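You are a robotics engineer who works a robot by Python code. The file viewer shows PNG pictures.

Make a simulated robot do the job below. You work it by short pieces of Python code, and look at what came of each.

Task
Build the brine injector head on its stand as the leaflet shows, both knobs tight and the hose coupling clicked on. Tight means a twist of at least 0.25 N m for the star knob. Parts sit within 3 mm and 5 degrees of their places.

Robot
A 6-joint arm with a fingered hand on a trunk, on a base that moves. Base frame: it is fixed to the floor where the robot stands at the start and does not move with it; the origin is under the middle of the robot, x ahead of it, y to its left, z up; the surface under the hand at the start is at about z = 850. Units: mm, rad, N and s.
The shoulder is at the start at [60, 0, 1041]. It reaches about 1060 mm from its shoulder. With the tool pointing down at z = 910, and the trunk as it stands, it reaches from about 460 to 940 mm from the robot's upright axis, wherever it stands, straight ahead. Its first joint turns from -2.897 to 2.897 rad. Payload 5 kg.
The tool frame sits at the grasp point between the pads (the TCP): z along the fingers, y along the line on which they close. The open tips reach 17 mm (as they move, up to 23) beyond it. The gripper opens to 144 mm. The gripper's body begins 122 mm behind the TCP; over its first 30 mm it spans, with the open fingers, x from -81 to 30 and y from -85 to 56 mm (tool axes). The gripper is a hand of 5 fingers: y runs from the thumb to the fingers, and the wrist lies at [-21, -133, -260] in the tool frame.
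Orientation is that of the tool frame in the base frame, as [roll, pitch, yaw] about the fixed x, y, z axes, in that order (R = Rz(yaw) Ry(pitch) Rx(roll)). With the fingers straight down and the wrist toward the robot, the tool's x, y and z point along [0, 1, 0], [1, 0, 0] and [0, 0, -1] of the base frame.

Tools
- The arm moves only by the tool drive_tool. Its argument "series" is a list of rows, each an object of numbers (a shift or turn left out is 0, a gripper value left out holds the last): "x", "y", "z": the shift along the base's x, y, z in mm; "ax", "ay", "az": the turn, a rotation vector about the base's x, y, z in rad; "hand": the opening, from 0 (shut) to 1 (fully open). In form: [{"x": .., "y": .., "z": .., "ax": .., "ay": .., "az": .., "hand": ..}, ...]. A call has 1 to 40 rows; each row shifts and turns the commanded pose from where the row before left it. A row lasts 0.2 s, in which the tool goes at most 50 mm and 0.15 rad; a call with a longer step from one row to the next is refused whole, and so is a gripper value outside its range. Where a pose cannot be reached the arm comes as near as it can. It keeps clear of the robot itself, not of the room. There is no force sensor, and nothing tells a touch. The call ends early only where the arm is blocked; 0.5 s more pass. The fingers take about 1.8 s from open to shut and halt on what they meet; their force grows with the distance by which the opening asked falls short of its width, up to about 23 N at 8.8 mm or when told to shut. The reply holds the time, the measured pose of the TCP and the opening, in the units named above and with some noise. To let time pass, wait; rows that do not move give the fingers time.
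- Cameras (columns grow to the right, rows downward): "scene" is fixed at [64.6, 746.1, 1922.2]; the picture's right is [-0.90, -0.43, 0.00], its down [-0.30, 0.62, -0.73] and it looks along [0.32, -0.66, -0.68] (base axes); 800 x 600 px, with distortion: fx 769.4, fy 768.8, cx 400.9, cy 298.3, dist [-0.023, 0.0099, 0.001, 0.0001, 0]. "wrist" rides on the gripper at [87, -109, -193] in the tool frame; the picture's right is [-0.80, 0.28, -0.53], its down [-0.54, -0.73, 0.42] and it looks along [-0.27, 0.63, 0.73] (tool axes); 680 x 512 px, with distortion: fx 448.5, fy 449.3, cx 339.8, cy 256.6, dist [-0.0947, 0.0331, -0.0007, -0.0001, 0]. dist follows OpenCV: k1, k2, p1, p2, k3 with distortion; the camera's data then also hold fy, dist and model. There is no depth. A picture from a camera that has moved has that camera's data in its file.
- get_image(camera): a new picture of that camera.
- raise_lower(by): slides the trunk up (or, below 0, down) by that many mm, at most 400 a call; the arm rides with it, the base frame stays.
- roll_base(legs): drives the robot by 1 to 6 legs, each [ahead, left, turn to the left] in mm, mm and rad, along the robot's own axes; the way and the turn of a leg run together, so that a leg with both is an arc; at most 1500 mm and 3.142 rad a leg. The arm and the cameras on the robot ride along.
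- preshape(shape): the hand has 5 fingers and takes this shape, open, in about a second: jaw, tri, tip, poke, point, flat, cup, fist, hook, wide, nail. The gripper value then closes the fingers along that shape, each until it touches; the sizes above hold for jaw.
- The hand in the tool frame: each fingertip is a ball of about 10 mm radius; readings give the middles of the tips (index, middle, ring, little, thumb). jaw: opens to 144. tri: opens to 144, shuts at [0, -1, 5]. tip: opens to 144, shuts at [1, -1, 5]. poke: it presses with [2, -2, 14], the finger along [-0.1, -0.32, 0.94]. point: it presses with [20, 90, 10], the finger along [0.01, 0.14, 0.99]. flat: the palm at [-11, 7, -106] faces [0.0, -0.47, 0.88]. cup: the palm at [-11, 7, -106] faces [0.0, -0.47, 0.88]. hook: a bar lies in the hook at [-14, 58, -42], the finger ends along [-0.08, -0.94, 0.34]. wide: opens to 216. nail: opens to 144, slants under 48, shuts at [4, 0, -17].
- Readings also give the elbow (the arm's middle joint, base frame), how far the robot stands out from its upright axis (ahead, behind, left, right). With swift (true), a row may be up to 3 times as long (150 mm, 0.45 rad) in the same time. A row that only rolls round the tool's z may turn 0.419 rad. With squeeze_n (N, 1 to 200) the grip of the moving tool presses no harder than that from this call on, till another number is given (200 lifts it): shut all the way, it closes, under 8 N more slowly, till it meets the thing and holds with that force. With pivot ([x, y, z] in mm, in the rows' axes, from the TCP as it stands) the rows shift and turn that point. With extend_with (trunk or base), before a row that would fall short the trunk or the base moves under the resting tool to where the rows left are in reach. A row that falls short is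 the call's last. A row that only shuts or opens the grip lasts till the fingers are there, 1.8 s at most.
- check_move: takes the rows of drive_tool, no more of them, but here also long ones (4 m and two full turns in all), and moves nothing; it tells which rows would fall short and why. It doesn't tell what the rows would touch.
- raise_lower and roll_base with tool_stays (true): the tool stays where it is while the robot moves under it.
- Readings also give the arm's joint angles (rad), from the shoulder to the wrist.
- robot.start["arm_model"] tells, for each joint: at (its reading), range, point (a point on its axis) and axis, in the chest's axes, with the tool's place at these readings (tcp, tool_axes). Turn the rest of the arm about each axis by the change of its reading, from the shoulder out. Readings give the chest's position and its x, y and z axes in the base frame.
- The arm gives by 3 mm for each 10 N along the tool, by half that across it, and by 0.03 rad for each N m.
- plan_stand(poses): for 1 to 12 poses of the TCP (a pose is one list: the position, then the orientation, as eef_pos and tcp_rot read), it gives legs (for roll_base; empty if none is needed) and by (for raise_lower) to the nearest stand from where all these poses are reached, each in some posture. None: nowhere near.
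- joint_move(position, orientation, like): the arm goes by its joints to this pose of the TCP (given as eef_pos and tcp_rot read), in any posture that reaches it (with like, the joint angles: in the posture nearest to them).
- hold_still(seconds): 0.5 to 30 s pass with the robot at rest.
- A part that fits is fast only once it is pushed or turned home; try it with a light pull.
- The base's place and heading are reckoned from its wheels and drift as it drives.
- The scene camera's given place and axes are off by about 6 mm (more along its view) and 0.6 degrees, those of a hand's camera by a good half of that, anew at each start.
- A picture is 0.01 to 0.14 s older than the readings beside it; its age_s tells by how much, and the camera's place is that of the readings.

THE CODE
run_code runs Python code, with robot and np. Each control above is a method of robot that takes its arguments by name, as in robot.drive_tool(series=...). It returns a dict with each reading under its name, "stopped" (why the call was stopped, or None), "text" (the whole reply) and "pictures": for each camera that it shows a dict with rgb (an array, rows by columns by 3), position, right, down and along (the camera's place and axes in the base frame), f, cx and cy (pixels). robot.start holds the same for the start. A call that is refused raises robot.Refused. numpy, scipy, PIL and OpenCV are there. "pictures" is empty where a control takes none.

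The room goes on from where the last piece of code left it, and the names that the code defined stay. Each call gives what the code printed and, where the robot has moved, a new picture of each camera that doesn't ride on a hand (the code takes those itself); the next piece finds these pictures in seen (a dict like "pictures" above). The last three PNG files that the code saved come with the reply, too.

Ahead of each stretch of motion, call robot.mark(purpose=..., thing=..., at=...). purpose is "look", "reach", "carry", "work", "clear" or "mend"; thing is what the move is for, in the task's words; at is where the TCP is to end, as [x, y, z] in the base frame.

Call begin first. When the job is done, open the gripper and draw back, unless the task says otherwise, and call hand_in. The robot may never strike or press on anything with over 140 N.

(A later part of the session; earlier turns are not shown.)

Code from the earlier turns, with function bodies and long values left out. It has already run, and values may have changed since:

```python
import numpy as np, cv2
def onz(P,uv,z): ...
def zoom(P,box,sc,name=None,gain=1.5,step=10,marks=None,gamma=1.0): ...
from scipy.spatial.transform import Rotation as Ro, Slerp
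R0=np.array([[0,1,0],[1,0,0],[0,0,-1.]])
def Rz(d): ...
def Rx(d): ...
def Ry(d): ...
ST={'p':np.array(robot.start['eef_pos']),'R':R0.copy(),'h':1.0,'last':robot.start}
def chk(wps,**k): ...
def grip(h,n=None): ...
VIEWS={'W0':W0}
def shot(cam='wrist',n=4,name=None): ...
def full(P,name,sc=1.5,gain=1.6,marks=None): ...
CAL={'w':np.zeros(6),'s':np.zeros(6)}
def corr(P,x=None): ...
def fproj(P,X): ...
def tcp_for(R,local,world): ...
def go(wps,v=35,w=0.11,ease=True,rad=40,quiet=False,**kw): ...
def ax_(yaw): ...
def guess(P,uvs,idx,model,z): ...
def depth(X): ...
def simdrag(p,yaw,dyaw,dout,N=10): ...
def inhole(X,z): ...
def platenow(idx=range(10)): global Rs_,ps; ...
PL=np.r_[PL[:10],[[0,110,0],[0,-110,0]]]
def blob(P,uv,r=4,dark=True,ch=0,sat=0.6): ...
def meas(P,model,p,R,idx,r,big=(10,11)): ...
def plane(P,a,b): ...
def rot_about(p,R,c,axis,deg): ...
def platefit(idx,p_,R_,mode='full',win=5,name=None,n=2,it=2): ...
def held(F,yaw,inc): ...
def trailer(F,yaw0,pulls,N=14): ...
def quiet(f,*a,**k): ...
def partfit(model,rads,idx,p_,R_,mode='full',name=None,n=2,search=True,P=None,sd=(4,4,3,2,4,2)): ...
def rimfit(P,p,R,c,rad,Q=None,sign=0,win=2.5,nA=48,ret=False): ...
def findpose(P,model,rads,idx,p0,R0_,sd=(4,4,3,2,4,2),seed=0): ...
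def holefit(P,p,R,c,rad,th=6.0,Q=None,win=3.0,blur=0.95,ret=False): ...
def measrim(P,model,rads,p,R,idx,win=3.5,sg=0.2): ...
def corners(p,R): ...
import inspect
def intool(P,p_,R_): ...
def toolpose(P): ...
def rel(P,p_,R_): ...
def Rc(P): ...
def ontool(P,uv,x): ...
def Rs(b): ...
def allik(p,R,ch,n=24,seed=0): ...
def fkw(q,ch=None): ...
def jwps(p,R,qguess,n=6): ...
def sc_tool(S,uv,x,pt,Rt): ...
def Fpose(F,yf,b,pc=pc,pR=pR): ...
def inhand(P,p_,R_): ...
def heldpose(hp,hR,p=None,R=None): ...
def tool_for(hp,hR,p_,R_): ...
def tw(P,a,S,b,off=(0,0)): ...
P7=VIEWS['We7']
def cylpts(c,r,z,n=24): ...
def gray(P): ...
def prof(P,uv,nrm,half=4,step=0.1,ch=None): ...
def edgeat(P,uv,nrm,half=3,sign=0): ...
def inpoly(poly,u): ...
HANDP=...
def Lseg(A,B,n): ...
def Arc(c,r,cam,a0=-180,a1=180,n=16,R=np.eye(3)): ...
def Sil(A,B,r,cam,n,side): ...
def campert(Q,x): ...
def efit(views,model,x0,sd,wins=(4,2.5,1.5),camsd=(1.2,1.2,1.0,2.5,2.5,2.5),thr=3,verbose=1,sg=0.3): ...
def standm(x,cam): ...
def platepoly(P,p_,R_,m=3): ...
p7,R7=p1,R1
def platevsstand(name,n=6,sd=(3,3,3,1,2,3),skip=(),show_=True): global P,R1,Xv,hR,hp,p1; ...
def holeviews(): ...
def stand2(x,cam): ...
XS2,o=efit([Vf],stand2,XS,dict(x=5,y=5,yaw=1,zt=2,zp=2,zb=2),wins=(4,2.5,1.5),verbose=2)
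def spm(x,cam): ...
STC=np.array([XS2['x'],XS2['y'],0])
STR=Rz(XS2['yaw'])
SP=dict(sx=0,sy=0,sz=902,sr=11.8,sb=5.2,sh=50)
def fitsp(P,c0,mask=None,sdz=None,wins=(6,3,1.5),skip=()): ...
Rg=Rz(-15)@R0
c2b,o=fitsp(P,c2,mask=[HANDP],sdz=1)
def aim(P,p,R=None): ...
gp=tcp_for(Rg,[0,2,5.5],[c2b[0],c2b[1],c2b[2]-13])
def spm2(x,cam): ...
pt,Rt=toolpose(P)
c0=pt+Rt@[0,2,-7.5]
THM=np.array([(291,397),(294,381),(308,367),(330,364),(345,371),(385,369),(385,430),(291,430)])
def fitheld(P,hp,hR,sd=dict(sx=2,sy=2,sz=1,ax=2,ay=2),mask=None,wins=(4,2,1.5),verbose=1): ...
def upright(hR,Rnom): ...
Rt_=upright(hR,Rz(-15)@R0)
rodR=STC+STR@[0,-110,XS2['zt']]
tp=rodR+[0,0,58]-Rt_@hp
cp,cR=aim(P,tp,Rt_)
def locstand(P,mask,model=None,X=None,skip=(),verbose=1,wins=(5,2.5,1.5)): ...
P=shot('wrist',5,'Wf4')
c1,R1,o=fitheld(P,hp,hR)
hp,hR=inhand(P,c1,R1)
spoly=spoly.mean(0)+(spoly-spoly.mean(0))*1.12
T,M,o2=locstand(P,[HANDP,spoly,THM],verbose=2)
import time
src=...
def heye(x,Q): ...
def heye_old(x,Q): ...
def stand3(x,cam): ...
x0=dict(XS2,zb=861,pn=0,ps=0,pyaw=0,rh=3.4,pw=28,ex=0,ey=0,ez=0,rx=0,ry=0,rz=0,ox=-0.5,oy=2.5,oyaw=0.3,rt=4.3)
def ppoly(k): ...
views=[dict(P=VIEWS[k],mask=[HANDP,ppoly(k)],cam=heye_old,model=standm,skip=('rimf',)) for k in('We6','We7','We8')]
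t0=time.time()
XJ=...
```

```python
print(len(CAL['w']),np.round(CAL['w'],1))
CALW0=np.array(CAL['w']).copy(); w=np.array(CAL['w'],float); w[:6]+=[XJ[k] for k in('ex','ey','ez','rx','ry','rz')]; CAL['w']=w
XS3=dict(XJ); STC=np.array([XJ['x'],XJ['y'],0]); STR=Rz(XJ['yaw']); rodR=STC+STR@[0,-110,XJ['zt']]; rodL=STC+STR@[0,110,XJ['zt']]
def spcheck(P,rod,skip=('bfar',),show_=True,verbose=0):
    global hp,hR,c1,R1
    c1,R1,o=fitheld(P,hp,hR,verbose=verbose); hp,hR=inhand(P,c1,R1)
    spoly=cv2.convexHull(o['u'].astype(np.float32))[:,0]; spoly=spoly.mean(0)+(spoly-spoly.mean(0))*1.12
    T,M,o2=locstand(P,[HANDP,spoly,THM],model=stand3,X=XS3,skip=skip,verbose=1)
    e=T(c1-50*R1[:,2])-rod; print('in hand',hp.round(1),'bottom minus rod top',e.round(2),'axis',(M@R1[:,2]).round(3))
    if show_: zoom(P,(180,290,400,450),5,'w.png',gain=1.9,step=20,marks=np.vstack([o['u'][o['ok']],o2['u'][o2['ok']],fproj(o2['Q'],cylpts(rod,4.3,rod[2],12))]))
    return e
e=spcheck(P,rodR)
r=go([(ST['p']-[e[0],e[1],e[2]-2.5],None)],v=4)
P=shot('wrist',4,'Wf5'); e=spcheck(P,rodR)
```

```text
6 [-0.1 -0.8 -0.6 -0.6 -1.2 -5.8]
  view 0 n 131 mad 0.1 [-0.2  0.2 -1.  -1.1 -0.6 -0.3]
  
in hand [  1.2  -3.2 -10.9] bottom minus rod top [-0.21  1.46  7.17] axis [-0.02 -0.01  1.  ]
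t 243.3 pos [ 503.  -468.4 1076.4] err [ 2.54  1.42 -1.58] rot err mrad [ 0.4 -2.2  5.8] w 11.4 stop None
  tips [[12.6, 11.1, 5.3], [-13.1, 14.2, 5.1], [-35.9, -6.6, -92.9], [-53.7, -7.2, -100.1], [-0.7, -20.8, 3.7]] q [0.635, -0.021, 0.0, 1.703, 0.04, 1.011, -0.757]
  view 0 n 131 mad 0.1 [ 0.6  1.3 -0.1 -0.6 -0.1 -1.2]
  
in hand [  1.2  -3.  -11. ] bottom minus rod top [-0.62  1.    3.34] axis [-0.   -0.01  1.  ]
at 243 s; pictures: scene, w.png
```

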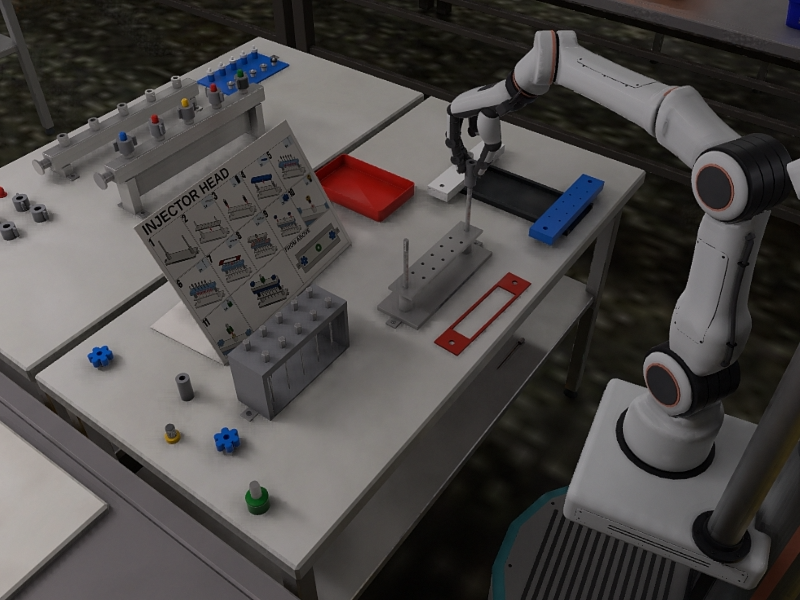

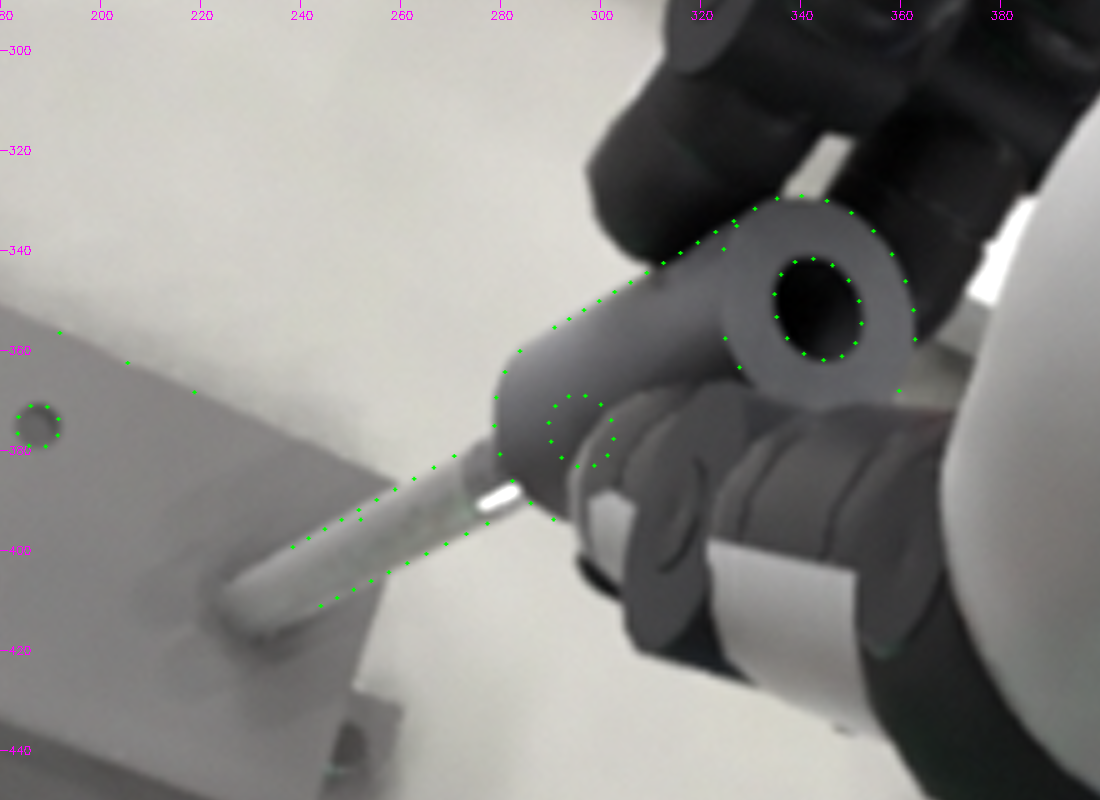

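```python
r=go([(ST['p']+[0.3,-0.7,-13],None)],v=4)
P=shot('wrist',3,'Wf6'); e=spcheck(P,rodR)
```

```text
t 244.5 pos [ 502.8 -470.9 1063. ] err [ 2.04 -0.38 -1.98] rot err mrad [1.5 1.7 5.9] w 11.5 stop None
  tips [[12.6, 11.1, 5.3], [-13.1, 14.2, 5.1], [-35.9, -6.6, -92.9], [-53.7, -7.2, -100.1], [-0.7, -20.8, 3.7]] q [0.635, -0.016, 0.0, 1.728, 0.058, 0.979, -0.759]
  view 0 n 125 mad 0.1 [ 1.1  2.   0.3 -1.  -1.2 -1.6]
  
in hand [  0.9  -2.8 -10.7] bottom minus rod top [-0.83  1.15 -9.22] axis [ 0.01 -0.04  1.  ]
at 245 s; pictures: scene, w.png
```

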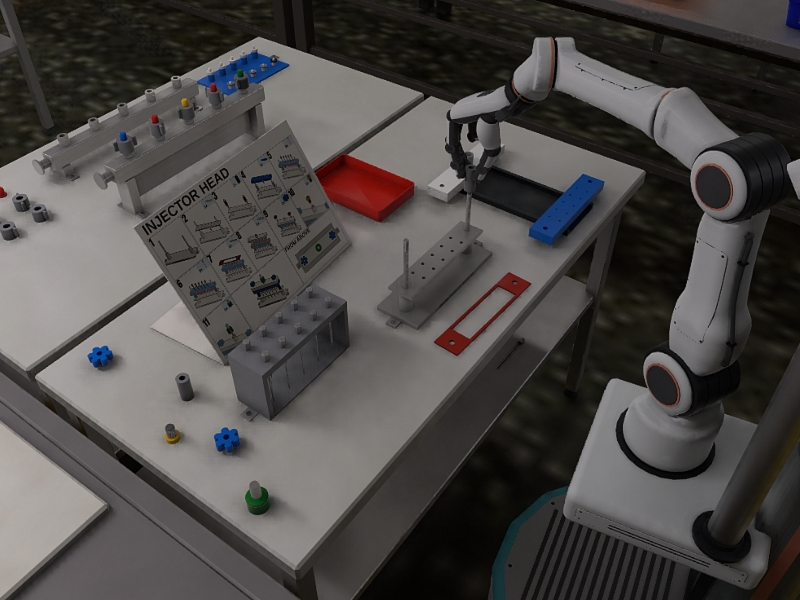

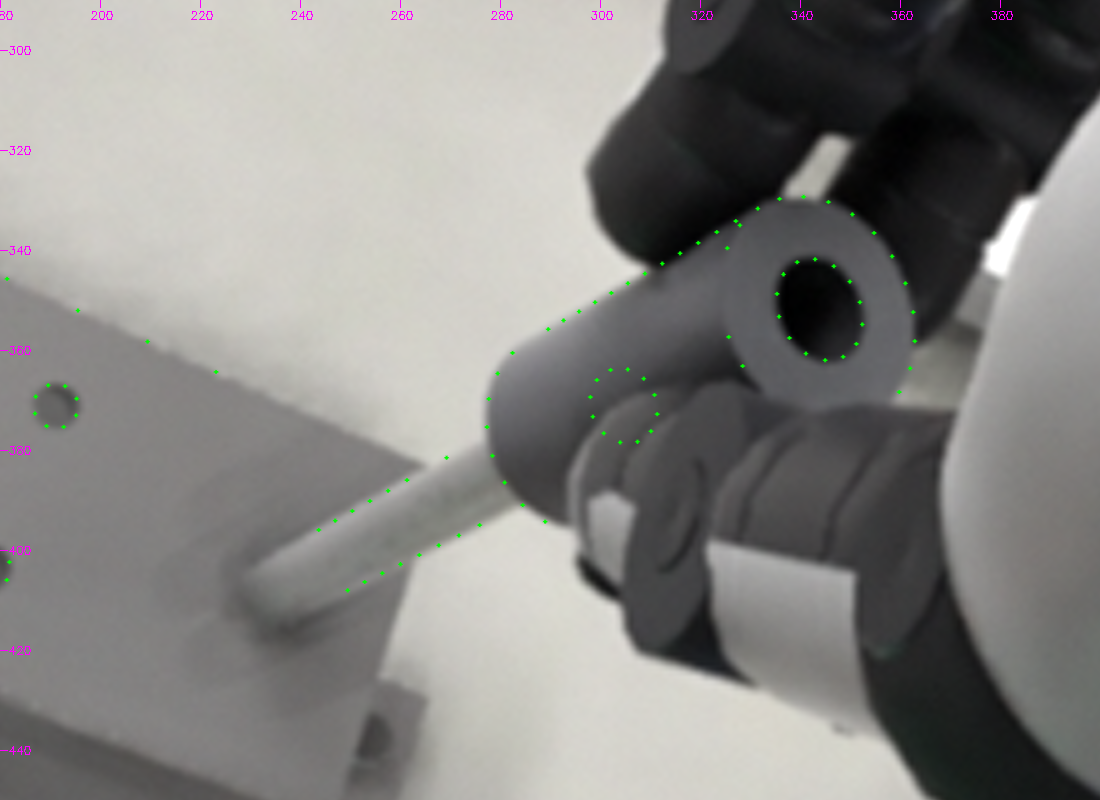

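```python
r=go([(ST['p']+[0,0.3,-106],None)],v=25)
P=shot('wrist',2,'Wf7'); zoom(P,(180,240,420,450),3,'w.png',gain=1.9,step=20)
robot.mark(purpose='clear',thing='spacer',at=(ST['p']+[0,0,110]).tolist())
r=grip(0.3,200)
S=VIEWS['Se1']; Qs=corr(S)
print('leaflet TL',onz(Qs,(134,226),1112).round(0),'BL',onz(Qs,(226,364),853).round(0),'BR',onz(Qs,(351,245),853).round(0),'TR',onz(Qs,(286,121),1112).round(0))
print('sp1',onz(Qs,(183.3,377.8),902).round(1),'rack FL',onz(Qs,(228,353.5),967).round(0))
```

```text
t 246.1 pos [ 503.1 -468.2  958.1] err [ 2.34  2.02 -0.88] rot err mrad [ 5.1 -0.3  2.9] w 9.6 stop None
  tips [[13.1, 10.1, 6.8], [-13.1, 13.1, 5.5], [-35.9, -6.6, -92.9], [-53.7, -7.2, -100.1], [0.7, -21.9, 4.6]] q [0.634, 0.035, 0.0, 1.934, 0.246, 0.695, -0.817]
t 247.8 pos [ 503.2 -470.   958. ] err [ 2.44  0.22 -0.98] rot err mrad [ 1.4 -2.4  5.8] w 42.2 stop None
  tips [[13.2, 31.7, 5.8], [-13.2, 31.0, 6.5], [-34.9, -9.7, -79.1], [-52.4, -10.2, -88.4], [-0.3, -32.0, 3.7]] q [0.634, 0.033, 0.0, 1.936, 0.248, 0.691, -0.82]
leaflet TL [[ 931.    2. 1112.]] BL [[775.  19. 853.]] BR [[ 733. -390.  853.]] TR [[ 883. -410. 1112.]]
sp1 [[791.3 112.1 902. ]] rack FL [[711.  76. 967.]]
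at 248 s; pictures: scene, w.png
```

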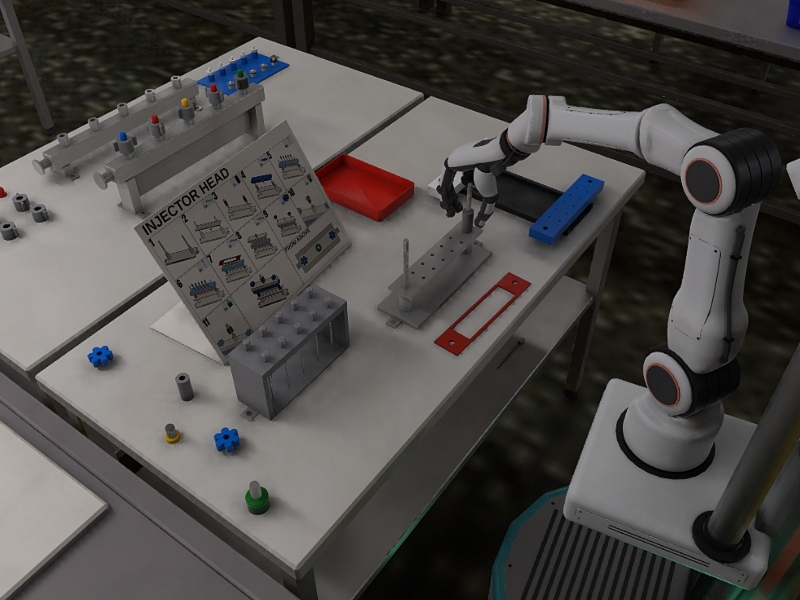

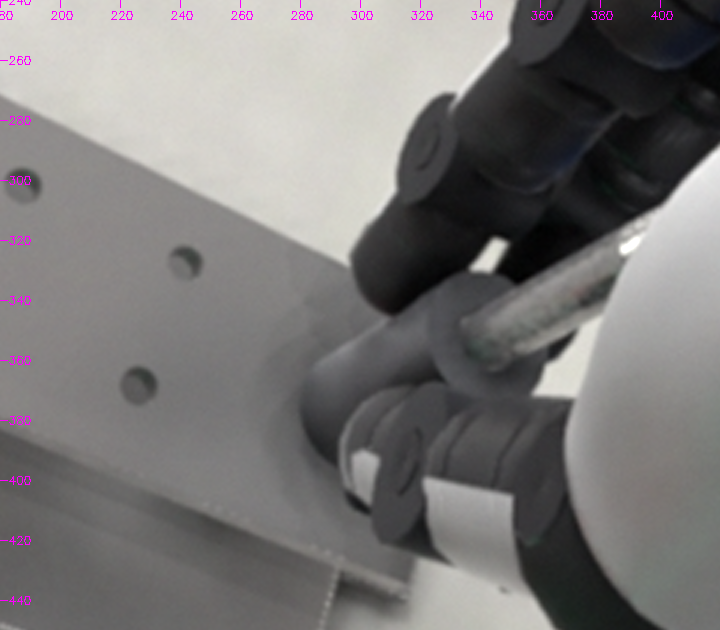

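```python
c0=np.array([791.5,113,902.]); Rg=Rz(10)@R0
gp=tcp_for(Rg,[0,0,5.5],[c0[0],c0[1],889])
robot.mark(purpose='reach',thing='spacer',at=gp.tolist())
ST['R']=ST['R']
r=go([(ST['p']+[0,0,125],None,0.3),([560,-250,1095],Rz(-5)@R0,0.33),(gp+[-20,-8,150],Rg,0.33),(gp+[-2,0,47],Rg,0.33)],v=45,rad=35)
P=shot('wrist',4,'Wg1'); c2b,o=fitsp(P,c0,mask=[HANDP],sdz=0.7,wins=(9,4,1.5))
full(P,'w.png',1.5,1.6,marks=o['u'])
```

```text
t 253.2 pos [791.5 113.4 941. ] err [ 2.   0.4 -0.5] rot err mrad [-3.  -6.2  0.7] w 44.9 stop None
  tips [[12.1, 33.9, 6.2], [-13.3, 32.5, 5.3], [-34.3, -10.5, -77.7], [-51.2, -12.3, -87.6], [0.0, -34.1, 4.0]] q [-0.38, 0.873, 0.0, 0.75, -0.447, 1.033, 0.0]
  view 0 n 44 mad 0.2 [0. 0. 0. 0. 0. 0.]
  sx 793.84±0.25, sy 116.19±0.12, sz 901.52±0.46
at 253 s; pictures: scene, w.png
```

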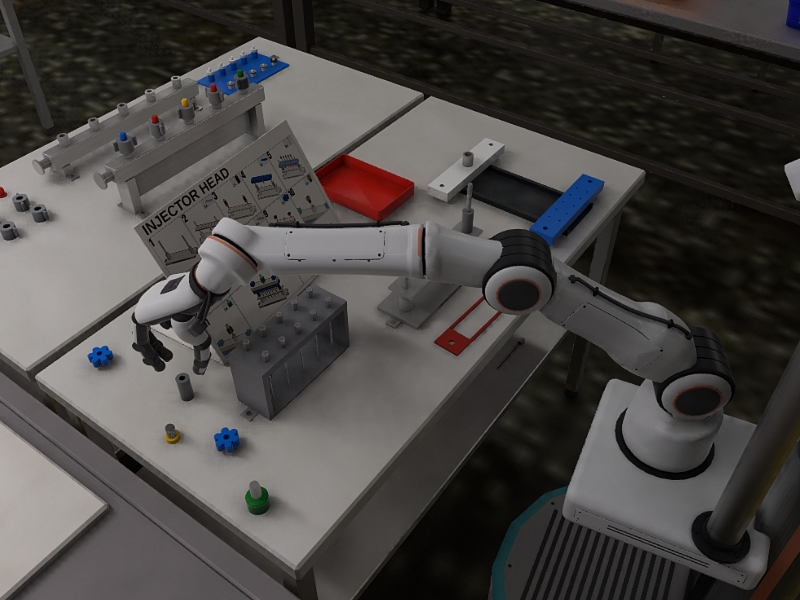

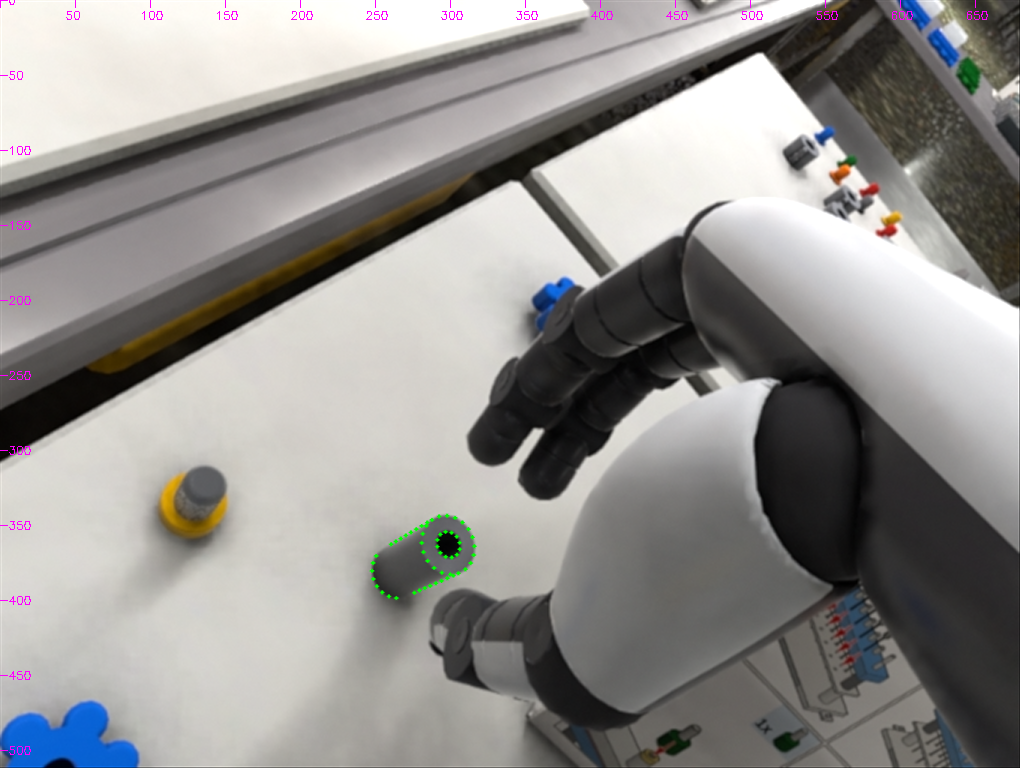

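```python
gp=tcp_for(Rg,[0.5,0.5,5.5],[c2b[0],c2b[1],c2b[2]-13])
r=go([aim(P,gp,Rg)],v=20)
r=grip(0.0,12)
robot.mark(purpose='carry',thing='spacer',at=[rodL[0],rodL[1],958])
hp=np.array([0.8,-1.5,-9.5]); hR=R0.T
Rt_=Rz(-5)@R0; tp=rodL+[0,0,59]-Rt_@hp; cp=tp-[2,0.5,-1.5]
dR=ST['R']@Rg.T
r=go([(ST['p']+[-5,0,120],None),([690,20,1095],dR@Rz(3)@R0),(cp+[12,35,12],dR@Rt_),(cp,dR@Rt_)],v=42,rad=45)
P=shot('wrist',4,'Wg2'); c1,R1,o=fitheld(P,hp,hR,sd=dict(sx=3,sy=3,sz=1,ax=3,ay=3),wins=(7,4,2)); hp,hR=inhand(P,c1,R1)
e=spcheck(P,rodL,skip=())
full(P,'w2.png',1.3,1.6)
```

```text
t 254.5 pos [794.5 114.9 893.1] err [ 1.18 -0.44 -0.59] rot err mrad [-1.1 -3.7  1.8] w 44.9 stop None
  tips [[12.1, 33.9, 6.2], [-13.3, 32.5, 5.3], [-34.3, -10.5, -77.7], [-51.2, -12.3, -87.6], [0.0, -34.1, 4.0]] q [-0.377, 0.901, 0.0, 0.819, -0.419, 0.922, 0.051]
t 256.4 pos [794.6 114.9 892.9] err [ 1.28 -0.44 -0.79] rot err mrad [-0.9 -4.9  1.8] w 10.7 stop None
  tips [[13.3, 12.0, 5.4], [-11.3, 15.2, 5.7], [-34.4, -9.9, -85.1], [-51.5, -9.8, -95.1], [-0.1, -21.4, 4.5]] q [-0.377, 0.901, 0.0, 0.82, -0.419, 0.922, 0.052]
t 260.1 pos [ 538.1 -253.5 1083.4] err [ 0.85 -1.79 -1.26] rot err mrad [ 3.1 -4.6  0.6] w 11.3 stop None
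  tips [[13.3, 10.1, 5.5], [-13.2, 14.9, 6.0], [-35.7, -6.8, -93.3], [-52.7, -6.7, -99.4], [1.7, -21.2, 4.4]] q [0.171, -0.138, 0.0, 1.801, -0.19, 0.972, -0.363]
  view 0 n 53 mad 0.2 [0. 0. 0. 0. 0. 0.]
  sx 534.73±0.26, sy -252.99±0.24, sz 1094.40±0.44, ax 1.08±0.15, ay 1.09±0.16
  view 0 n 144 mad 0.36 [ 3.5 -1.6 -0.1  3.2  4.4 -1.8]
  
in hand [  0.2  -1.5 -12. ] bottom minus rod top [-2.03 -2.61 10.44] axis [ 0.02 -0.02  1.  ]
at 260 s; pictures: scene, w.png, w2.png
```

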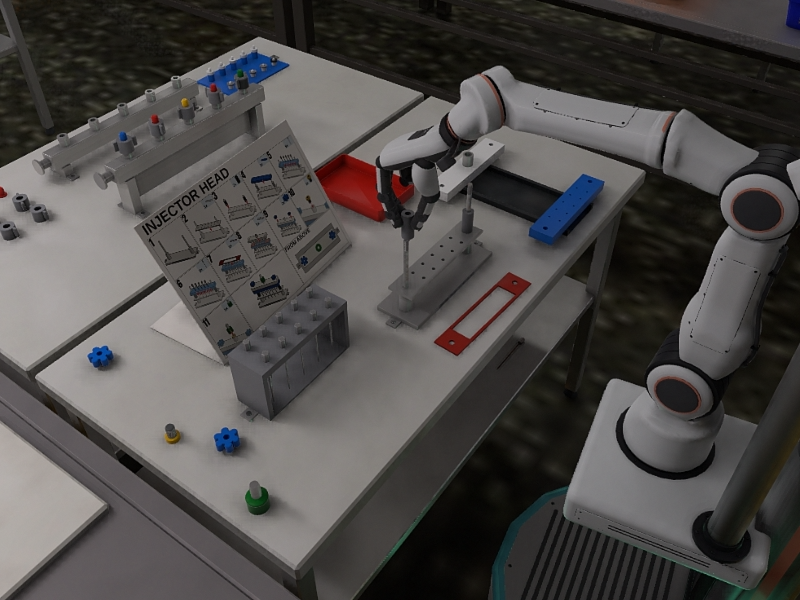

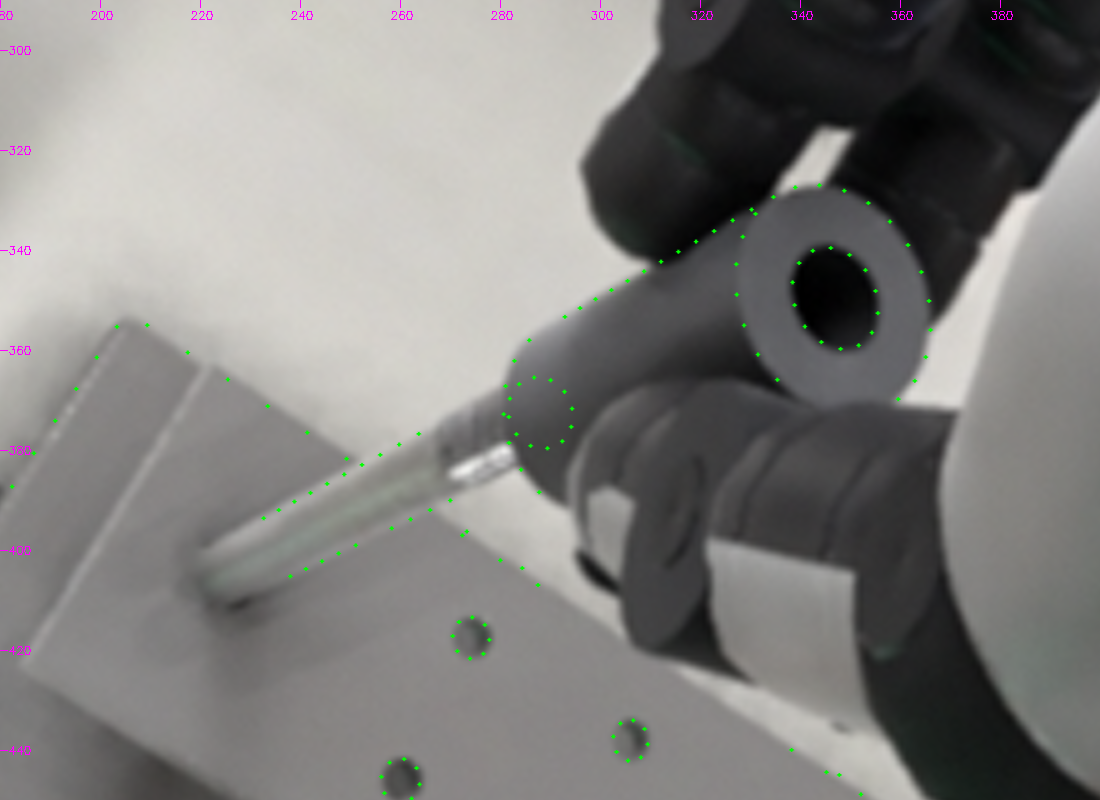

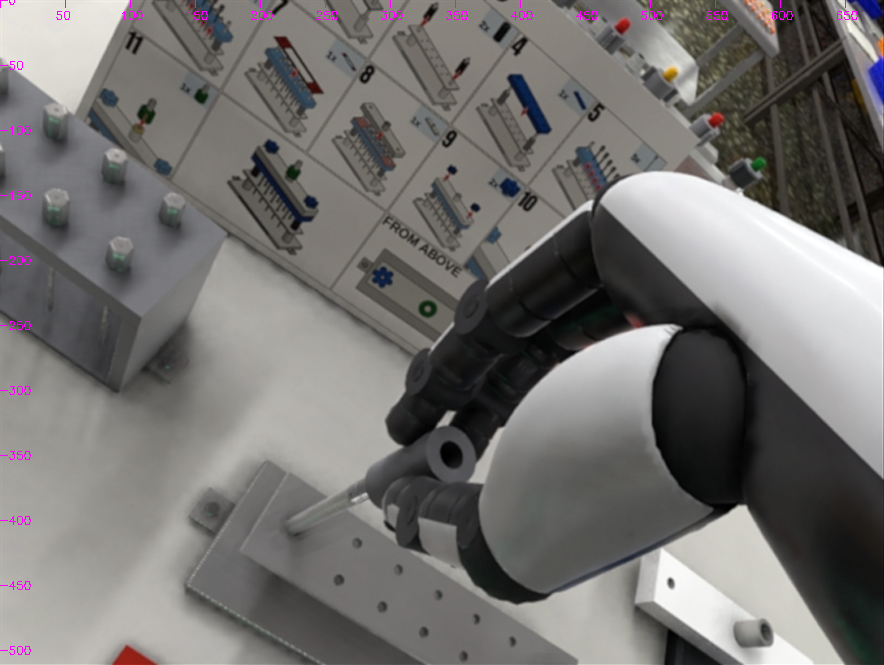

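```python
r=go([(ST['p']+[1.2,2.6,-6.5],None)],v=4)
P=shot('wrist',4,'Wg3'); e=spcheck(P,rodL,skip=('pfar',))
```

```text
t 261.6 pos [ 540.2 -249.5 1076.6] err [ 1.75 -0.39 -1.56] rot err mrad [-1.7 -2.1  0.6] w 11.2 stop None
  tips [[13.3, 10.1, 5.5], [-13.2, 14.9, 6.0], [-35.7, -6.8, -93.3], [-52.7, -6.7, -99.4], [1.4, -20.0, 4.6]] q [0.159, -0.129, 0.0, 1.81, -0.199, 0.956, -0.34]
  view 0 n 130 mad 0.34 [ 3.7 -0.9 -0.1  2.9  5.2 -1.6]
  
in hand [  0.5  -1.5 -12.3] bottom minus rod top [0.17 1.4  3.53] axis [ 0.03 -0.01  1.  ]
at 262 s; pictures: scene, w.png
```

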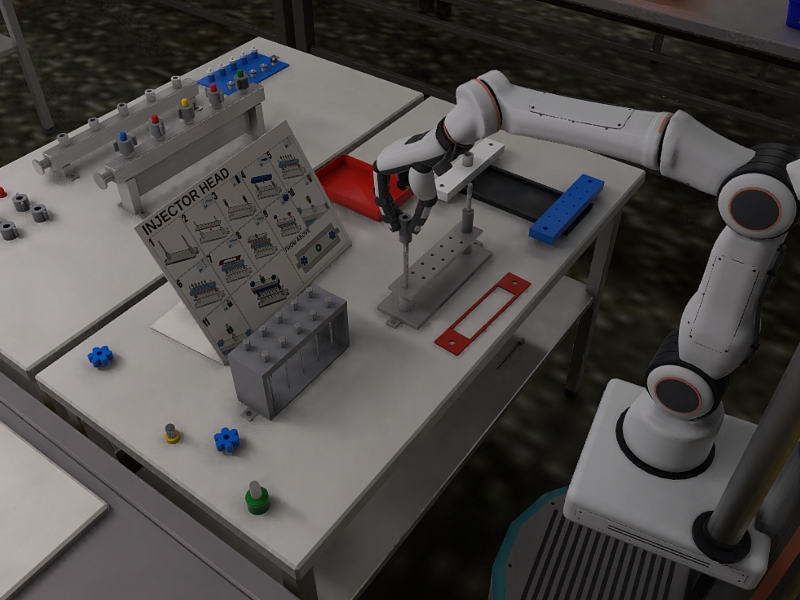

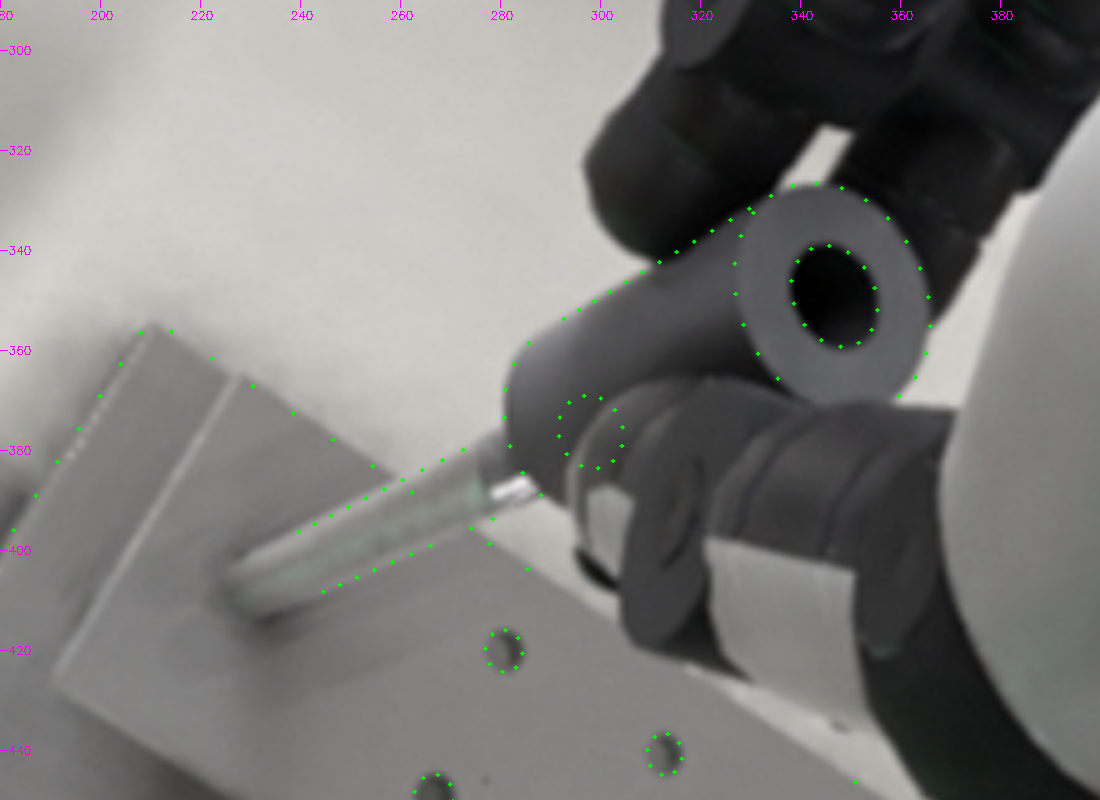

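```python
r=go([(ST['p']+[-0.7,-0.4,-13],None)],v=4)
P=shot('wrist',3,'Wg4'); e=spcheck(P,rodL,skip=('pfar',))
```

```text
t 263.0 pos [ 539.1 -250.  1062.5] err [ 1.35 -0.49 -2.66] rot err mrad [-1.7 -2.1  0.6] w 11.2 stop None
  tips [[13.3, 10.1, 5.5], [-13.2, 14.9, 6.0], [-35.7, -6.8, -93.3], [-52.7, -6.7, -99.4], [1.4, -20.0, 4.6]] q [0.159, -0.131, 0.0, 1.843, -0.185, 0.92, -0.333]
  view 0 n 118 mad 0.34 [ 2.  -1.   0.9  4.6  6.1 -2.9]
  
in hand [  0.7  -1.6 -12.4] bottom minus rod top [-0.84  0.77 -8.65] axis [0.03 0.   1.  ]
at 263 s; pictures: scene, w.png
```

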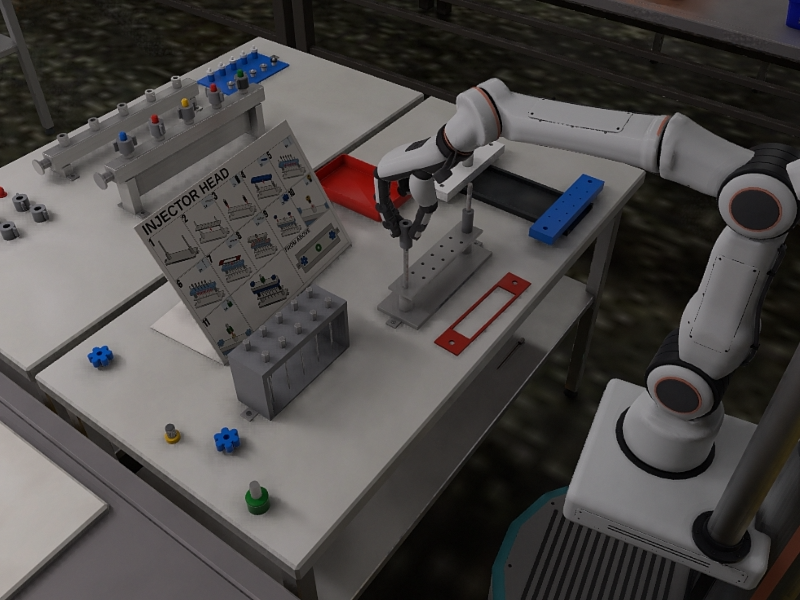

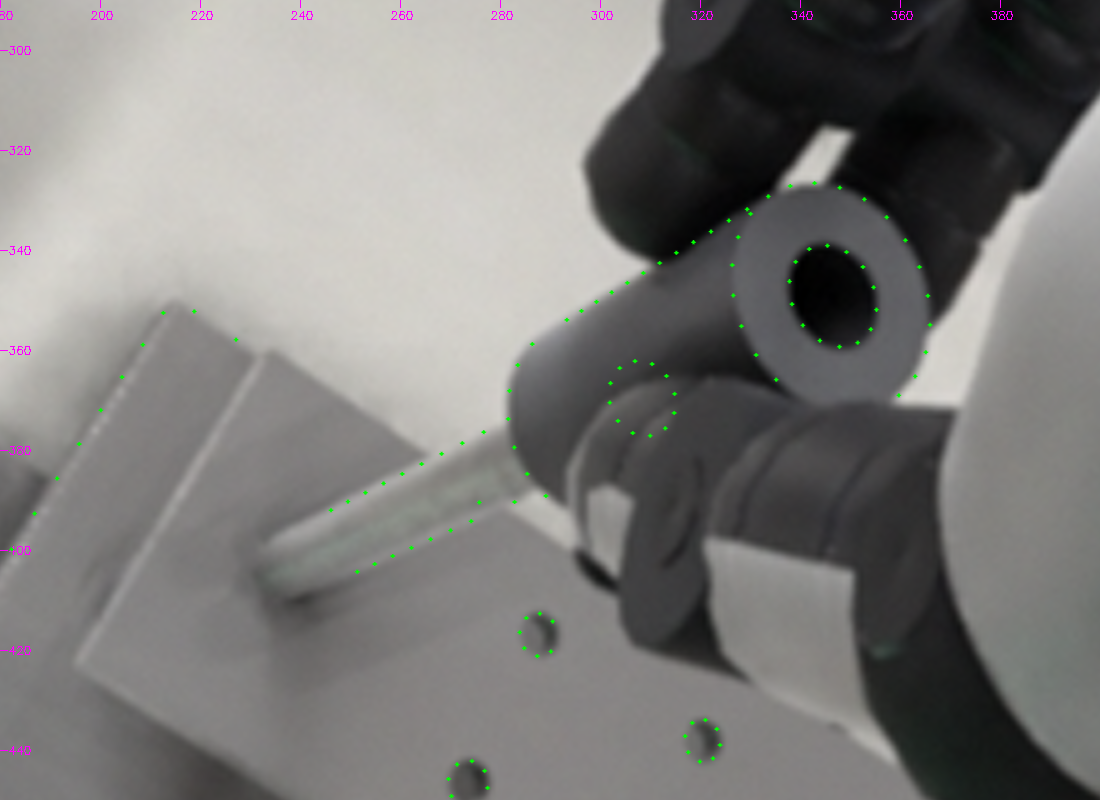

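```python
r=go([(ST['p']+[0,0,-104.5],None)],v=25)
robot.mark(purpose='clear',thing='spacer',at=(ST['p']+[0,0,110]).tolist())
r=grip(0.3,200)
cb=np.array([337,-690,890.]); Rg=Rz(-10)@R0
robot.mark(purpose='reach',thing='needle block',at=[337,-690,884])
W=[(ST['p']+[0,0,125],None,0.3),([420,-480,1075],Rg,0.6),(cb+[8,25,110],Rg,0.6),(cb+[0,0,70],Rg,0.6)]
c=chk(W,v=45,rad=35)
r=go(W,v=45,rad=35)
P=shot('wrist',4,'Wh1'); full(P,'w.png',1.7,1.6)
S=shot('scene',4,'Sh1')
```

```text
t 264.6 pos [ 539.2 -249.   959.5] err [ 1.45  0.51 -1.16] rot err mrad [-1.7 -2.1  0.6] w 11.0 stop None
  tips [[13.3, 10.1, 5.5], [-13.2, 14.9, 6.0], [-35.7, -6.8, -93.3], [-52.7, -6.7, -99.4], [1.4, -20.0, 4.6]] q [0.157, -0.08, 0.0, 2.049, -0.079, 0.616, -0.276]
t 266.3 pos [ 539.1 -248.9  959.7] err [ 1.35  0.61 -0.96] rot err mrad [-1.7 -2.1  0.6] w 45.8 stop None
  tips [[12.2, 32.1, 7.0], [-12.8, 32.1, 5.0], [-36.3, -9.7, -80.5], [-51.9, -10.5, -90.8], [-0.1, -34.4, 3.6]] q [0.157, -0.08, 0.0, 2.049, -0.08, 0.618, -0.276]
16 every row is in reach
fingertips at the last pose, as now bent (base frame): [[372.0, -684.0, 951.0], [368.0, -708.0, 952.0], [322.0, -724.0, 1037.0], [319.0, -739.0, 1047.0], [305.0, -684.0, 953.0]]
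t 270.0 pos [ 338.7 -691.3  956.6] err [ 1.7 -1.3 -3.4] rot err mrad [ 4.  -6.4  1.7] w 85.9 stop None
  tips [[11.4, 51.9, 6.0], [-12.2, 52.9, 5.7], [-36.1, -9.5, -79.3], [-51.1, -11.5, -88.2], [-0.1, -53.7, 3.5]] q [1.197, 0.26, 0.0, 1.656, 0.37, 1.134, -1.646]
at 270 s; pictures: scene, w.png
```

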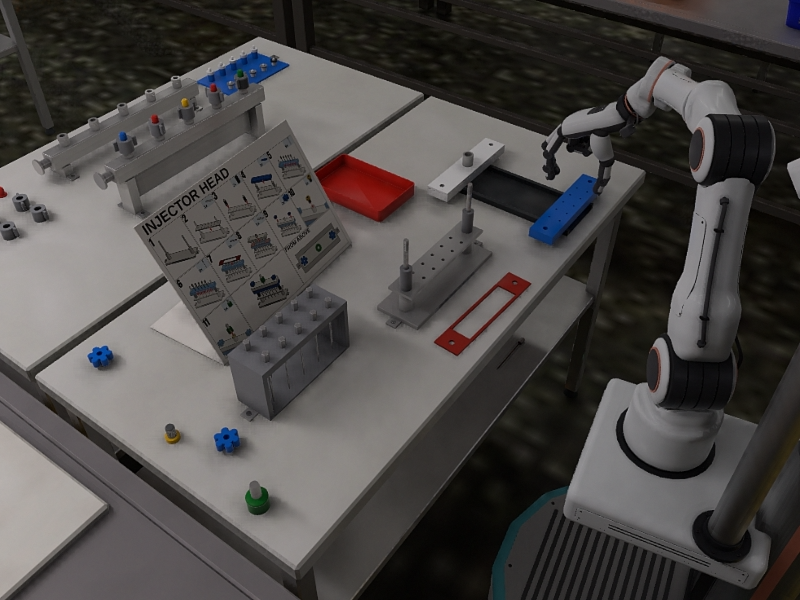

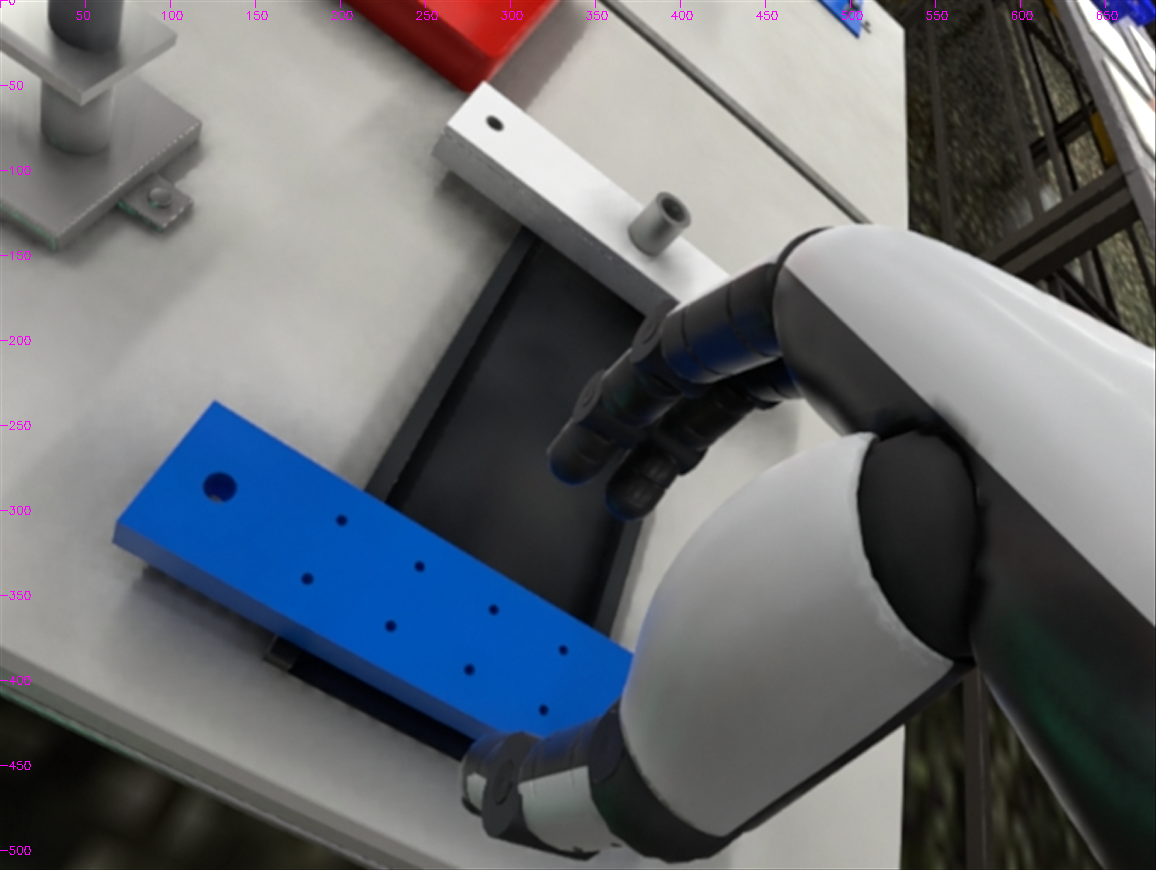

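```python
def poseof(x): return np.array([x['bx'],x['by'],x['bz']]),Rz(x['byaw'])@Rx(x['binc'])@Ry(x['broll'])
def xof(p_,R_):
    e=Ro.from_matrix(R_).as_euler('ZXY',degrees=True); return dict(bx=p_[0],by=p_[1],bz=p_[2],byaw=e[0],binc=e[1],broll=e[2])
def barm(x,cam):
    p_,R_=poseof(x); W=lambda n,s,z:p_+R_@[n,s,z]; a,b,t=x['bw'],x['bl'],x['bt']; m={}
    m['Efar']=Lseg(W(a,-b,0),W(a,b,0),40); m['Enear']=Lseg(W(-a,-b,0),W(-a,b,0),40); m['EL']=Lseg(W(-a,b,0),W(a,b,0),10); m['ER']=Lseg(W(-a,-b,0),W(a,-b,0),10)
    cl=(cam-p_)@R_
    if cl[0]<-a: m['Ebot']=Lseg(W(-a,-b,-t),W(-a,b,-t),30); m['EvL']=Lseg(W(-a,b,-2),W(-a,b,2-t),4)
    for k,s in(('L',110),('R',-110)): m['big'+k]=Arc(W(0,s,0),x['rb'],cam,-180,180,16,R_)
    if x['rs']>0:
        for i in range(10): m['sm%d'%i]=Arc(W(PL[i][0],PL[i][1],0),x['rs'],cam,-180,180,8,R_)
    return m
Q=corr(P)
for z in (886,890,894):
    a=onz(Q,(129.3,286.5),z)[0]; b=onz(Q,(331,382),z)[0]; c=onz(Q,(319.5,417.3),z)[0]; print(z,a.round(1),((b+c)/2).round(1),np.linalg.norm(a-(b+c)/2).round(1))
def handp(w):
    d=(w-22)/64.
    return np.array([[680,205],[600,165],[515,127],[470,130],[452,150],[380+4*d,200-28*d],[358+8*d,207-25*d],[350+8*d,240-25*d],[323+10*d,258-32*d],[300+15*d,305-38*d],[308+15*d,330-40*d],[345+12*d,358-50*d],[366,362],[360,372+30*d],[300-18*d,365+62*d],[290-24*d,400+55*d],[303-22*d,428+62*d],[350,447+58*d],[410,472+40*d],[470,452+30*d],[560,405],[585,420],[640,512],[680,512]])
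a=onz(Q,(129.3,286.5),890)[0]; b=(onz(Q,(331,382),890)[0]+onz(Q,(319.5,417.3),890)[0])/2; u=(a-b)/np.linalg.norm(a-b)
BL=dict(xof(a-110*u,Rz(np.degrees(np.arctan2(-u[0],u[1])))),bw=28,bl=130,bt=24,rb=5.4,rs=2)
xb,o=efit([dict(P=P,fix=True,mask=[handp(86)])],barm,BL,dict(bx=5,by=5,bz=5,byaw=1,bw=1,bl=1,bt=4,rb=.5,rs=.5),wins=(6,3,1.5),verbose=2)
zoom(P,(50,220,400,470),3.5,'w.png',gain=1.9,step=20,marks=o[0]['u'][o[0]['ok']])
```

```text
886 [ 362.4 -585.2  886. ] [ 337.8 -727.2  886. ] 144.0
890 [ 360.6 -585.2  890. ] [ 336.3 -725.   890. ] 141.9
894 [ 358.8 -585.2  894. ] [ 334.9 -722.9  894. ] 139.7
  view 0 [0. 0. 0. 0. 0. 0.] Efar:29/-0.21 Enear:22/-0.01 EL:10/-0.04 Ebot:17/0.00 EvL:4/-0.06 bigL:16/-0.00 sm2:8/0.09 sm3:2/0.20 sm4:8/0.05 sm5:8/-0.00 sm6:8/0.01 sm7:8/-0.09 sm8:8/-0.00 sm9:8/-0.10
  bx 343.37±0.08, by -693.45±0.05, bz 886.50±0.17, byaw -9.86±0.03, bw 28.10±0.04, bl 129.76±0.08, bt 22.18±0.23, rb 5.42±0.05, rs 1.79±0.03
at 270 s; pictures: w.png
```

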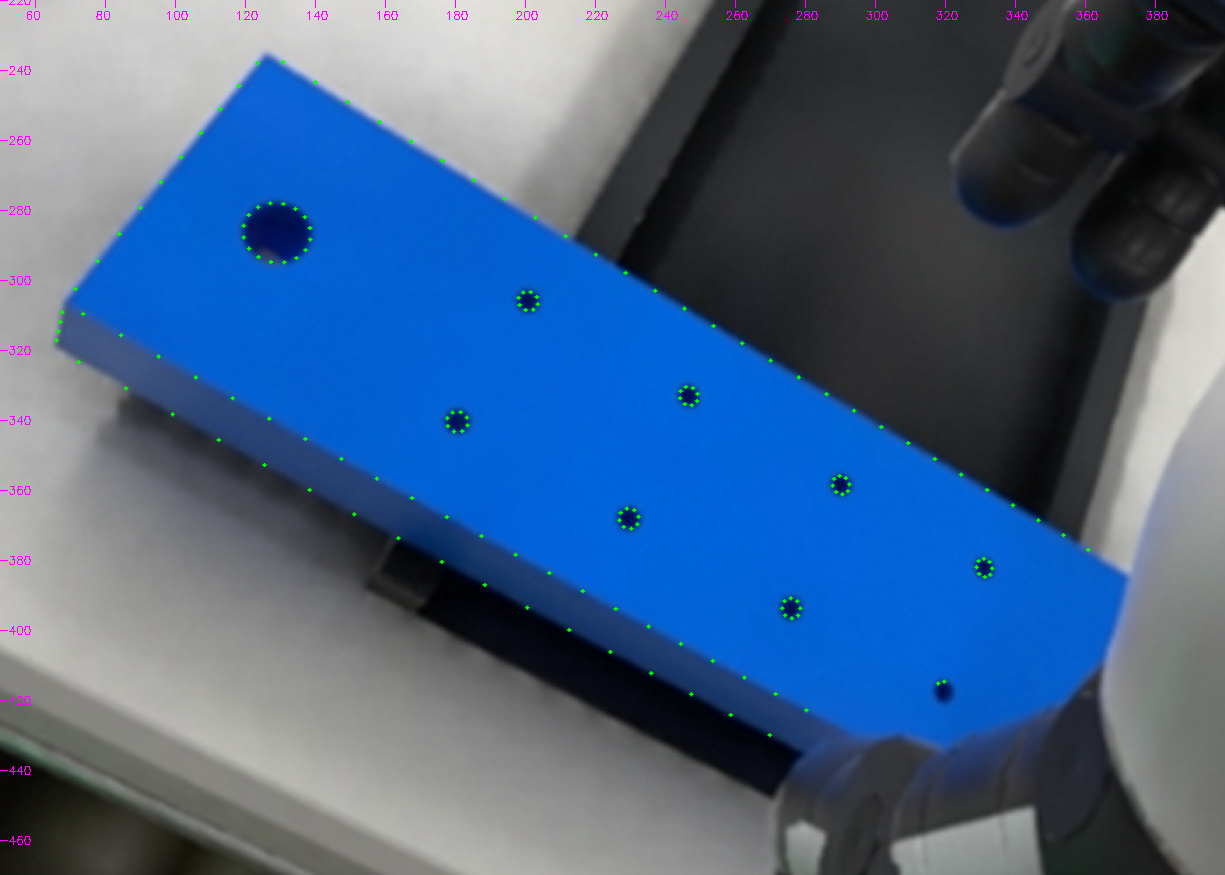

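```python
BL=dict(xb); pb,Rb_=poseof(xb)
Rg=Rb_@R0; gp=tcp_for(Rg,[1.5,0,5.0],pb+[0,0,-12])
cp,cR=aim(P,gp,Rg)
r=go([(cp+[0,0,35],cR,0.56),(cp,cR,0.53)],v=22)
r=grip(0.0,200)
def fitbar(P,p_,R_,w=53,dims=None,sd=dict(bx=3,by=3,bz=3,byaw=1.5,binc=3,broll=3),wins=(6,3,1.5),mask=(),skip=(),verbose=1,model=None):
    x0=dict(BL if dims is None else dims); x0.update(xof(p_,R_))
    x,o=efit([dict(P=P,fix=True,mask=[handp(w)]+list(mask),skip=skip)],model or barm,x0,sd,wins=wins,verbose=verbose); p2,R2=poseof(x)
    pt,Rt=toolpose(P)
    if verbose: print('  tcp in part',((pt-p2)@R2).round(1),'hand yaw,inc,roll',Ro.from_matrix(R2.T@Rt@R0.T).as_euler('ZXY',degrees=True).round(1))
    return p2,R2,o[0]
P=shot('wrist',2,'Wh2'); p1,R1,o=fitbar(P,pb,Rb_); hp,hR=inhand(P,p1,R1)
robot.mark(purpose='carry',thing='needle block',at=[STC[0],STC[1],982])
r=go([(ST['p']+[0,0,16],None)],v=8)
P=shot('wrist',3,'Wh3'); p1,R1,o=fitbar(P,*heldpose(hp,hR),wins=(9,4,1.5))
full(P,'w.png',1.4,1.6,marks=o['u'][o['ok']])
```

```text
t 272.1 pos [ 344.3 -693.9  880.4] err [ 1.96  0.19 -2.41] rot err mrad [ 0.2 -2.3  2.1] w 76.9 stop None
  tips [[11.9, 48.1, 6.0], [-12.4, 47.3, 4.4], [-36.1, -9.5, -79.3], [-51.9, -11.3, -87.8], [0.0, -48.2, 4.7]] q [1.183, 0.34, 0.0, 1.74, 0.494, 0.97, -1.717]
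t 274.0 pos [ 344.2 -693.7  880. ] err [ 1.86  0.39 -2.81] rot err mrad [ 2.2 -2.7  2.1] w 50.2 stop None
  tips [[11.8, 33.7, 5.8], [-12.8, 34.3, 5.1], [-34.6, -9.9, -87.4], [-50.4, -9.2, -95.9], [0.1, -37.7, 4.1]] q [1.183, 0.34, 0.0, 1.74, 0.492, 0.97, -1.716]
  view 0 n 137 mad 0.11 [0. 0. 0. 0. 0. 0.]
  bx 342.22±0.04, by -694.03±0.03, bz 887.43±0.06, byaw -9.43±0.03, binc -0.07±0.04, broll 0.11±0.10
  tcp in part [ 1.4 -0.5 -6.6] hand yaw,inc,roll [-0.4 -0.   0.1]
t 275.1 pos [ 343.4 -694.5  895.8] err [ 1.06 -0.41 -3.01] rot err mrad [ 0.2 -2.3  2.1] w 49.8 stop None
  tips [[11.8, 33.7, 5.8], [-12.8, 34.3, 5.1], [-35.3, -7.5, -92.6], [-52.4, -6.6, -100.0], [0.1, -37.7, 4.1]] q [1.185, 0.323, 0.0, 1.724, 0.464, 0.998, -1.696]
  view 0 n 138 mad 0.11 [0. 0. 0. 0. 0. 0.]
  bx 340.39±0.04, by -694.15±0.02, bz 901.64±0.06, byaw -9.65±0.03, binc 0.60±0.04, broll -0.19±0.10
  tcp in part [ 1.4 -0.4 -6.2] hand yaw,inc,roll [-0.2 -0.7  0.3]
at 275 s; pictures: scene, w.png
```

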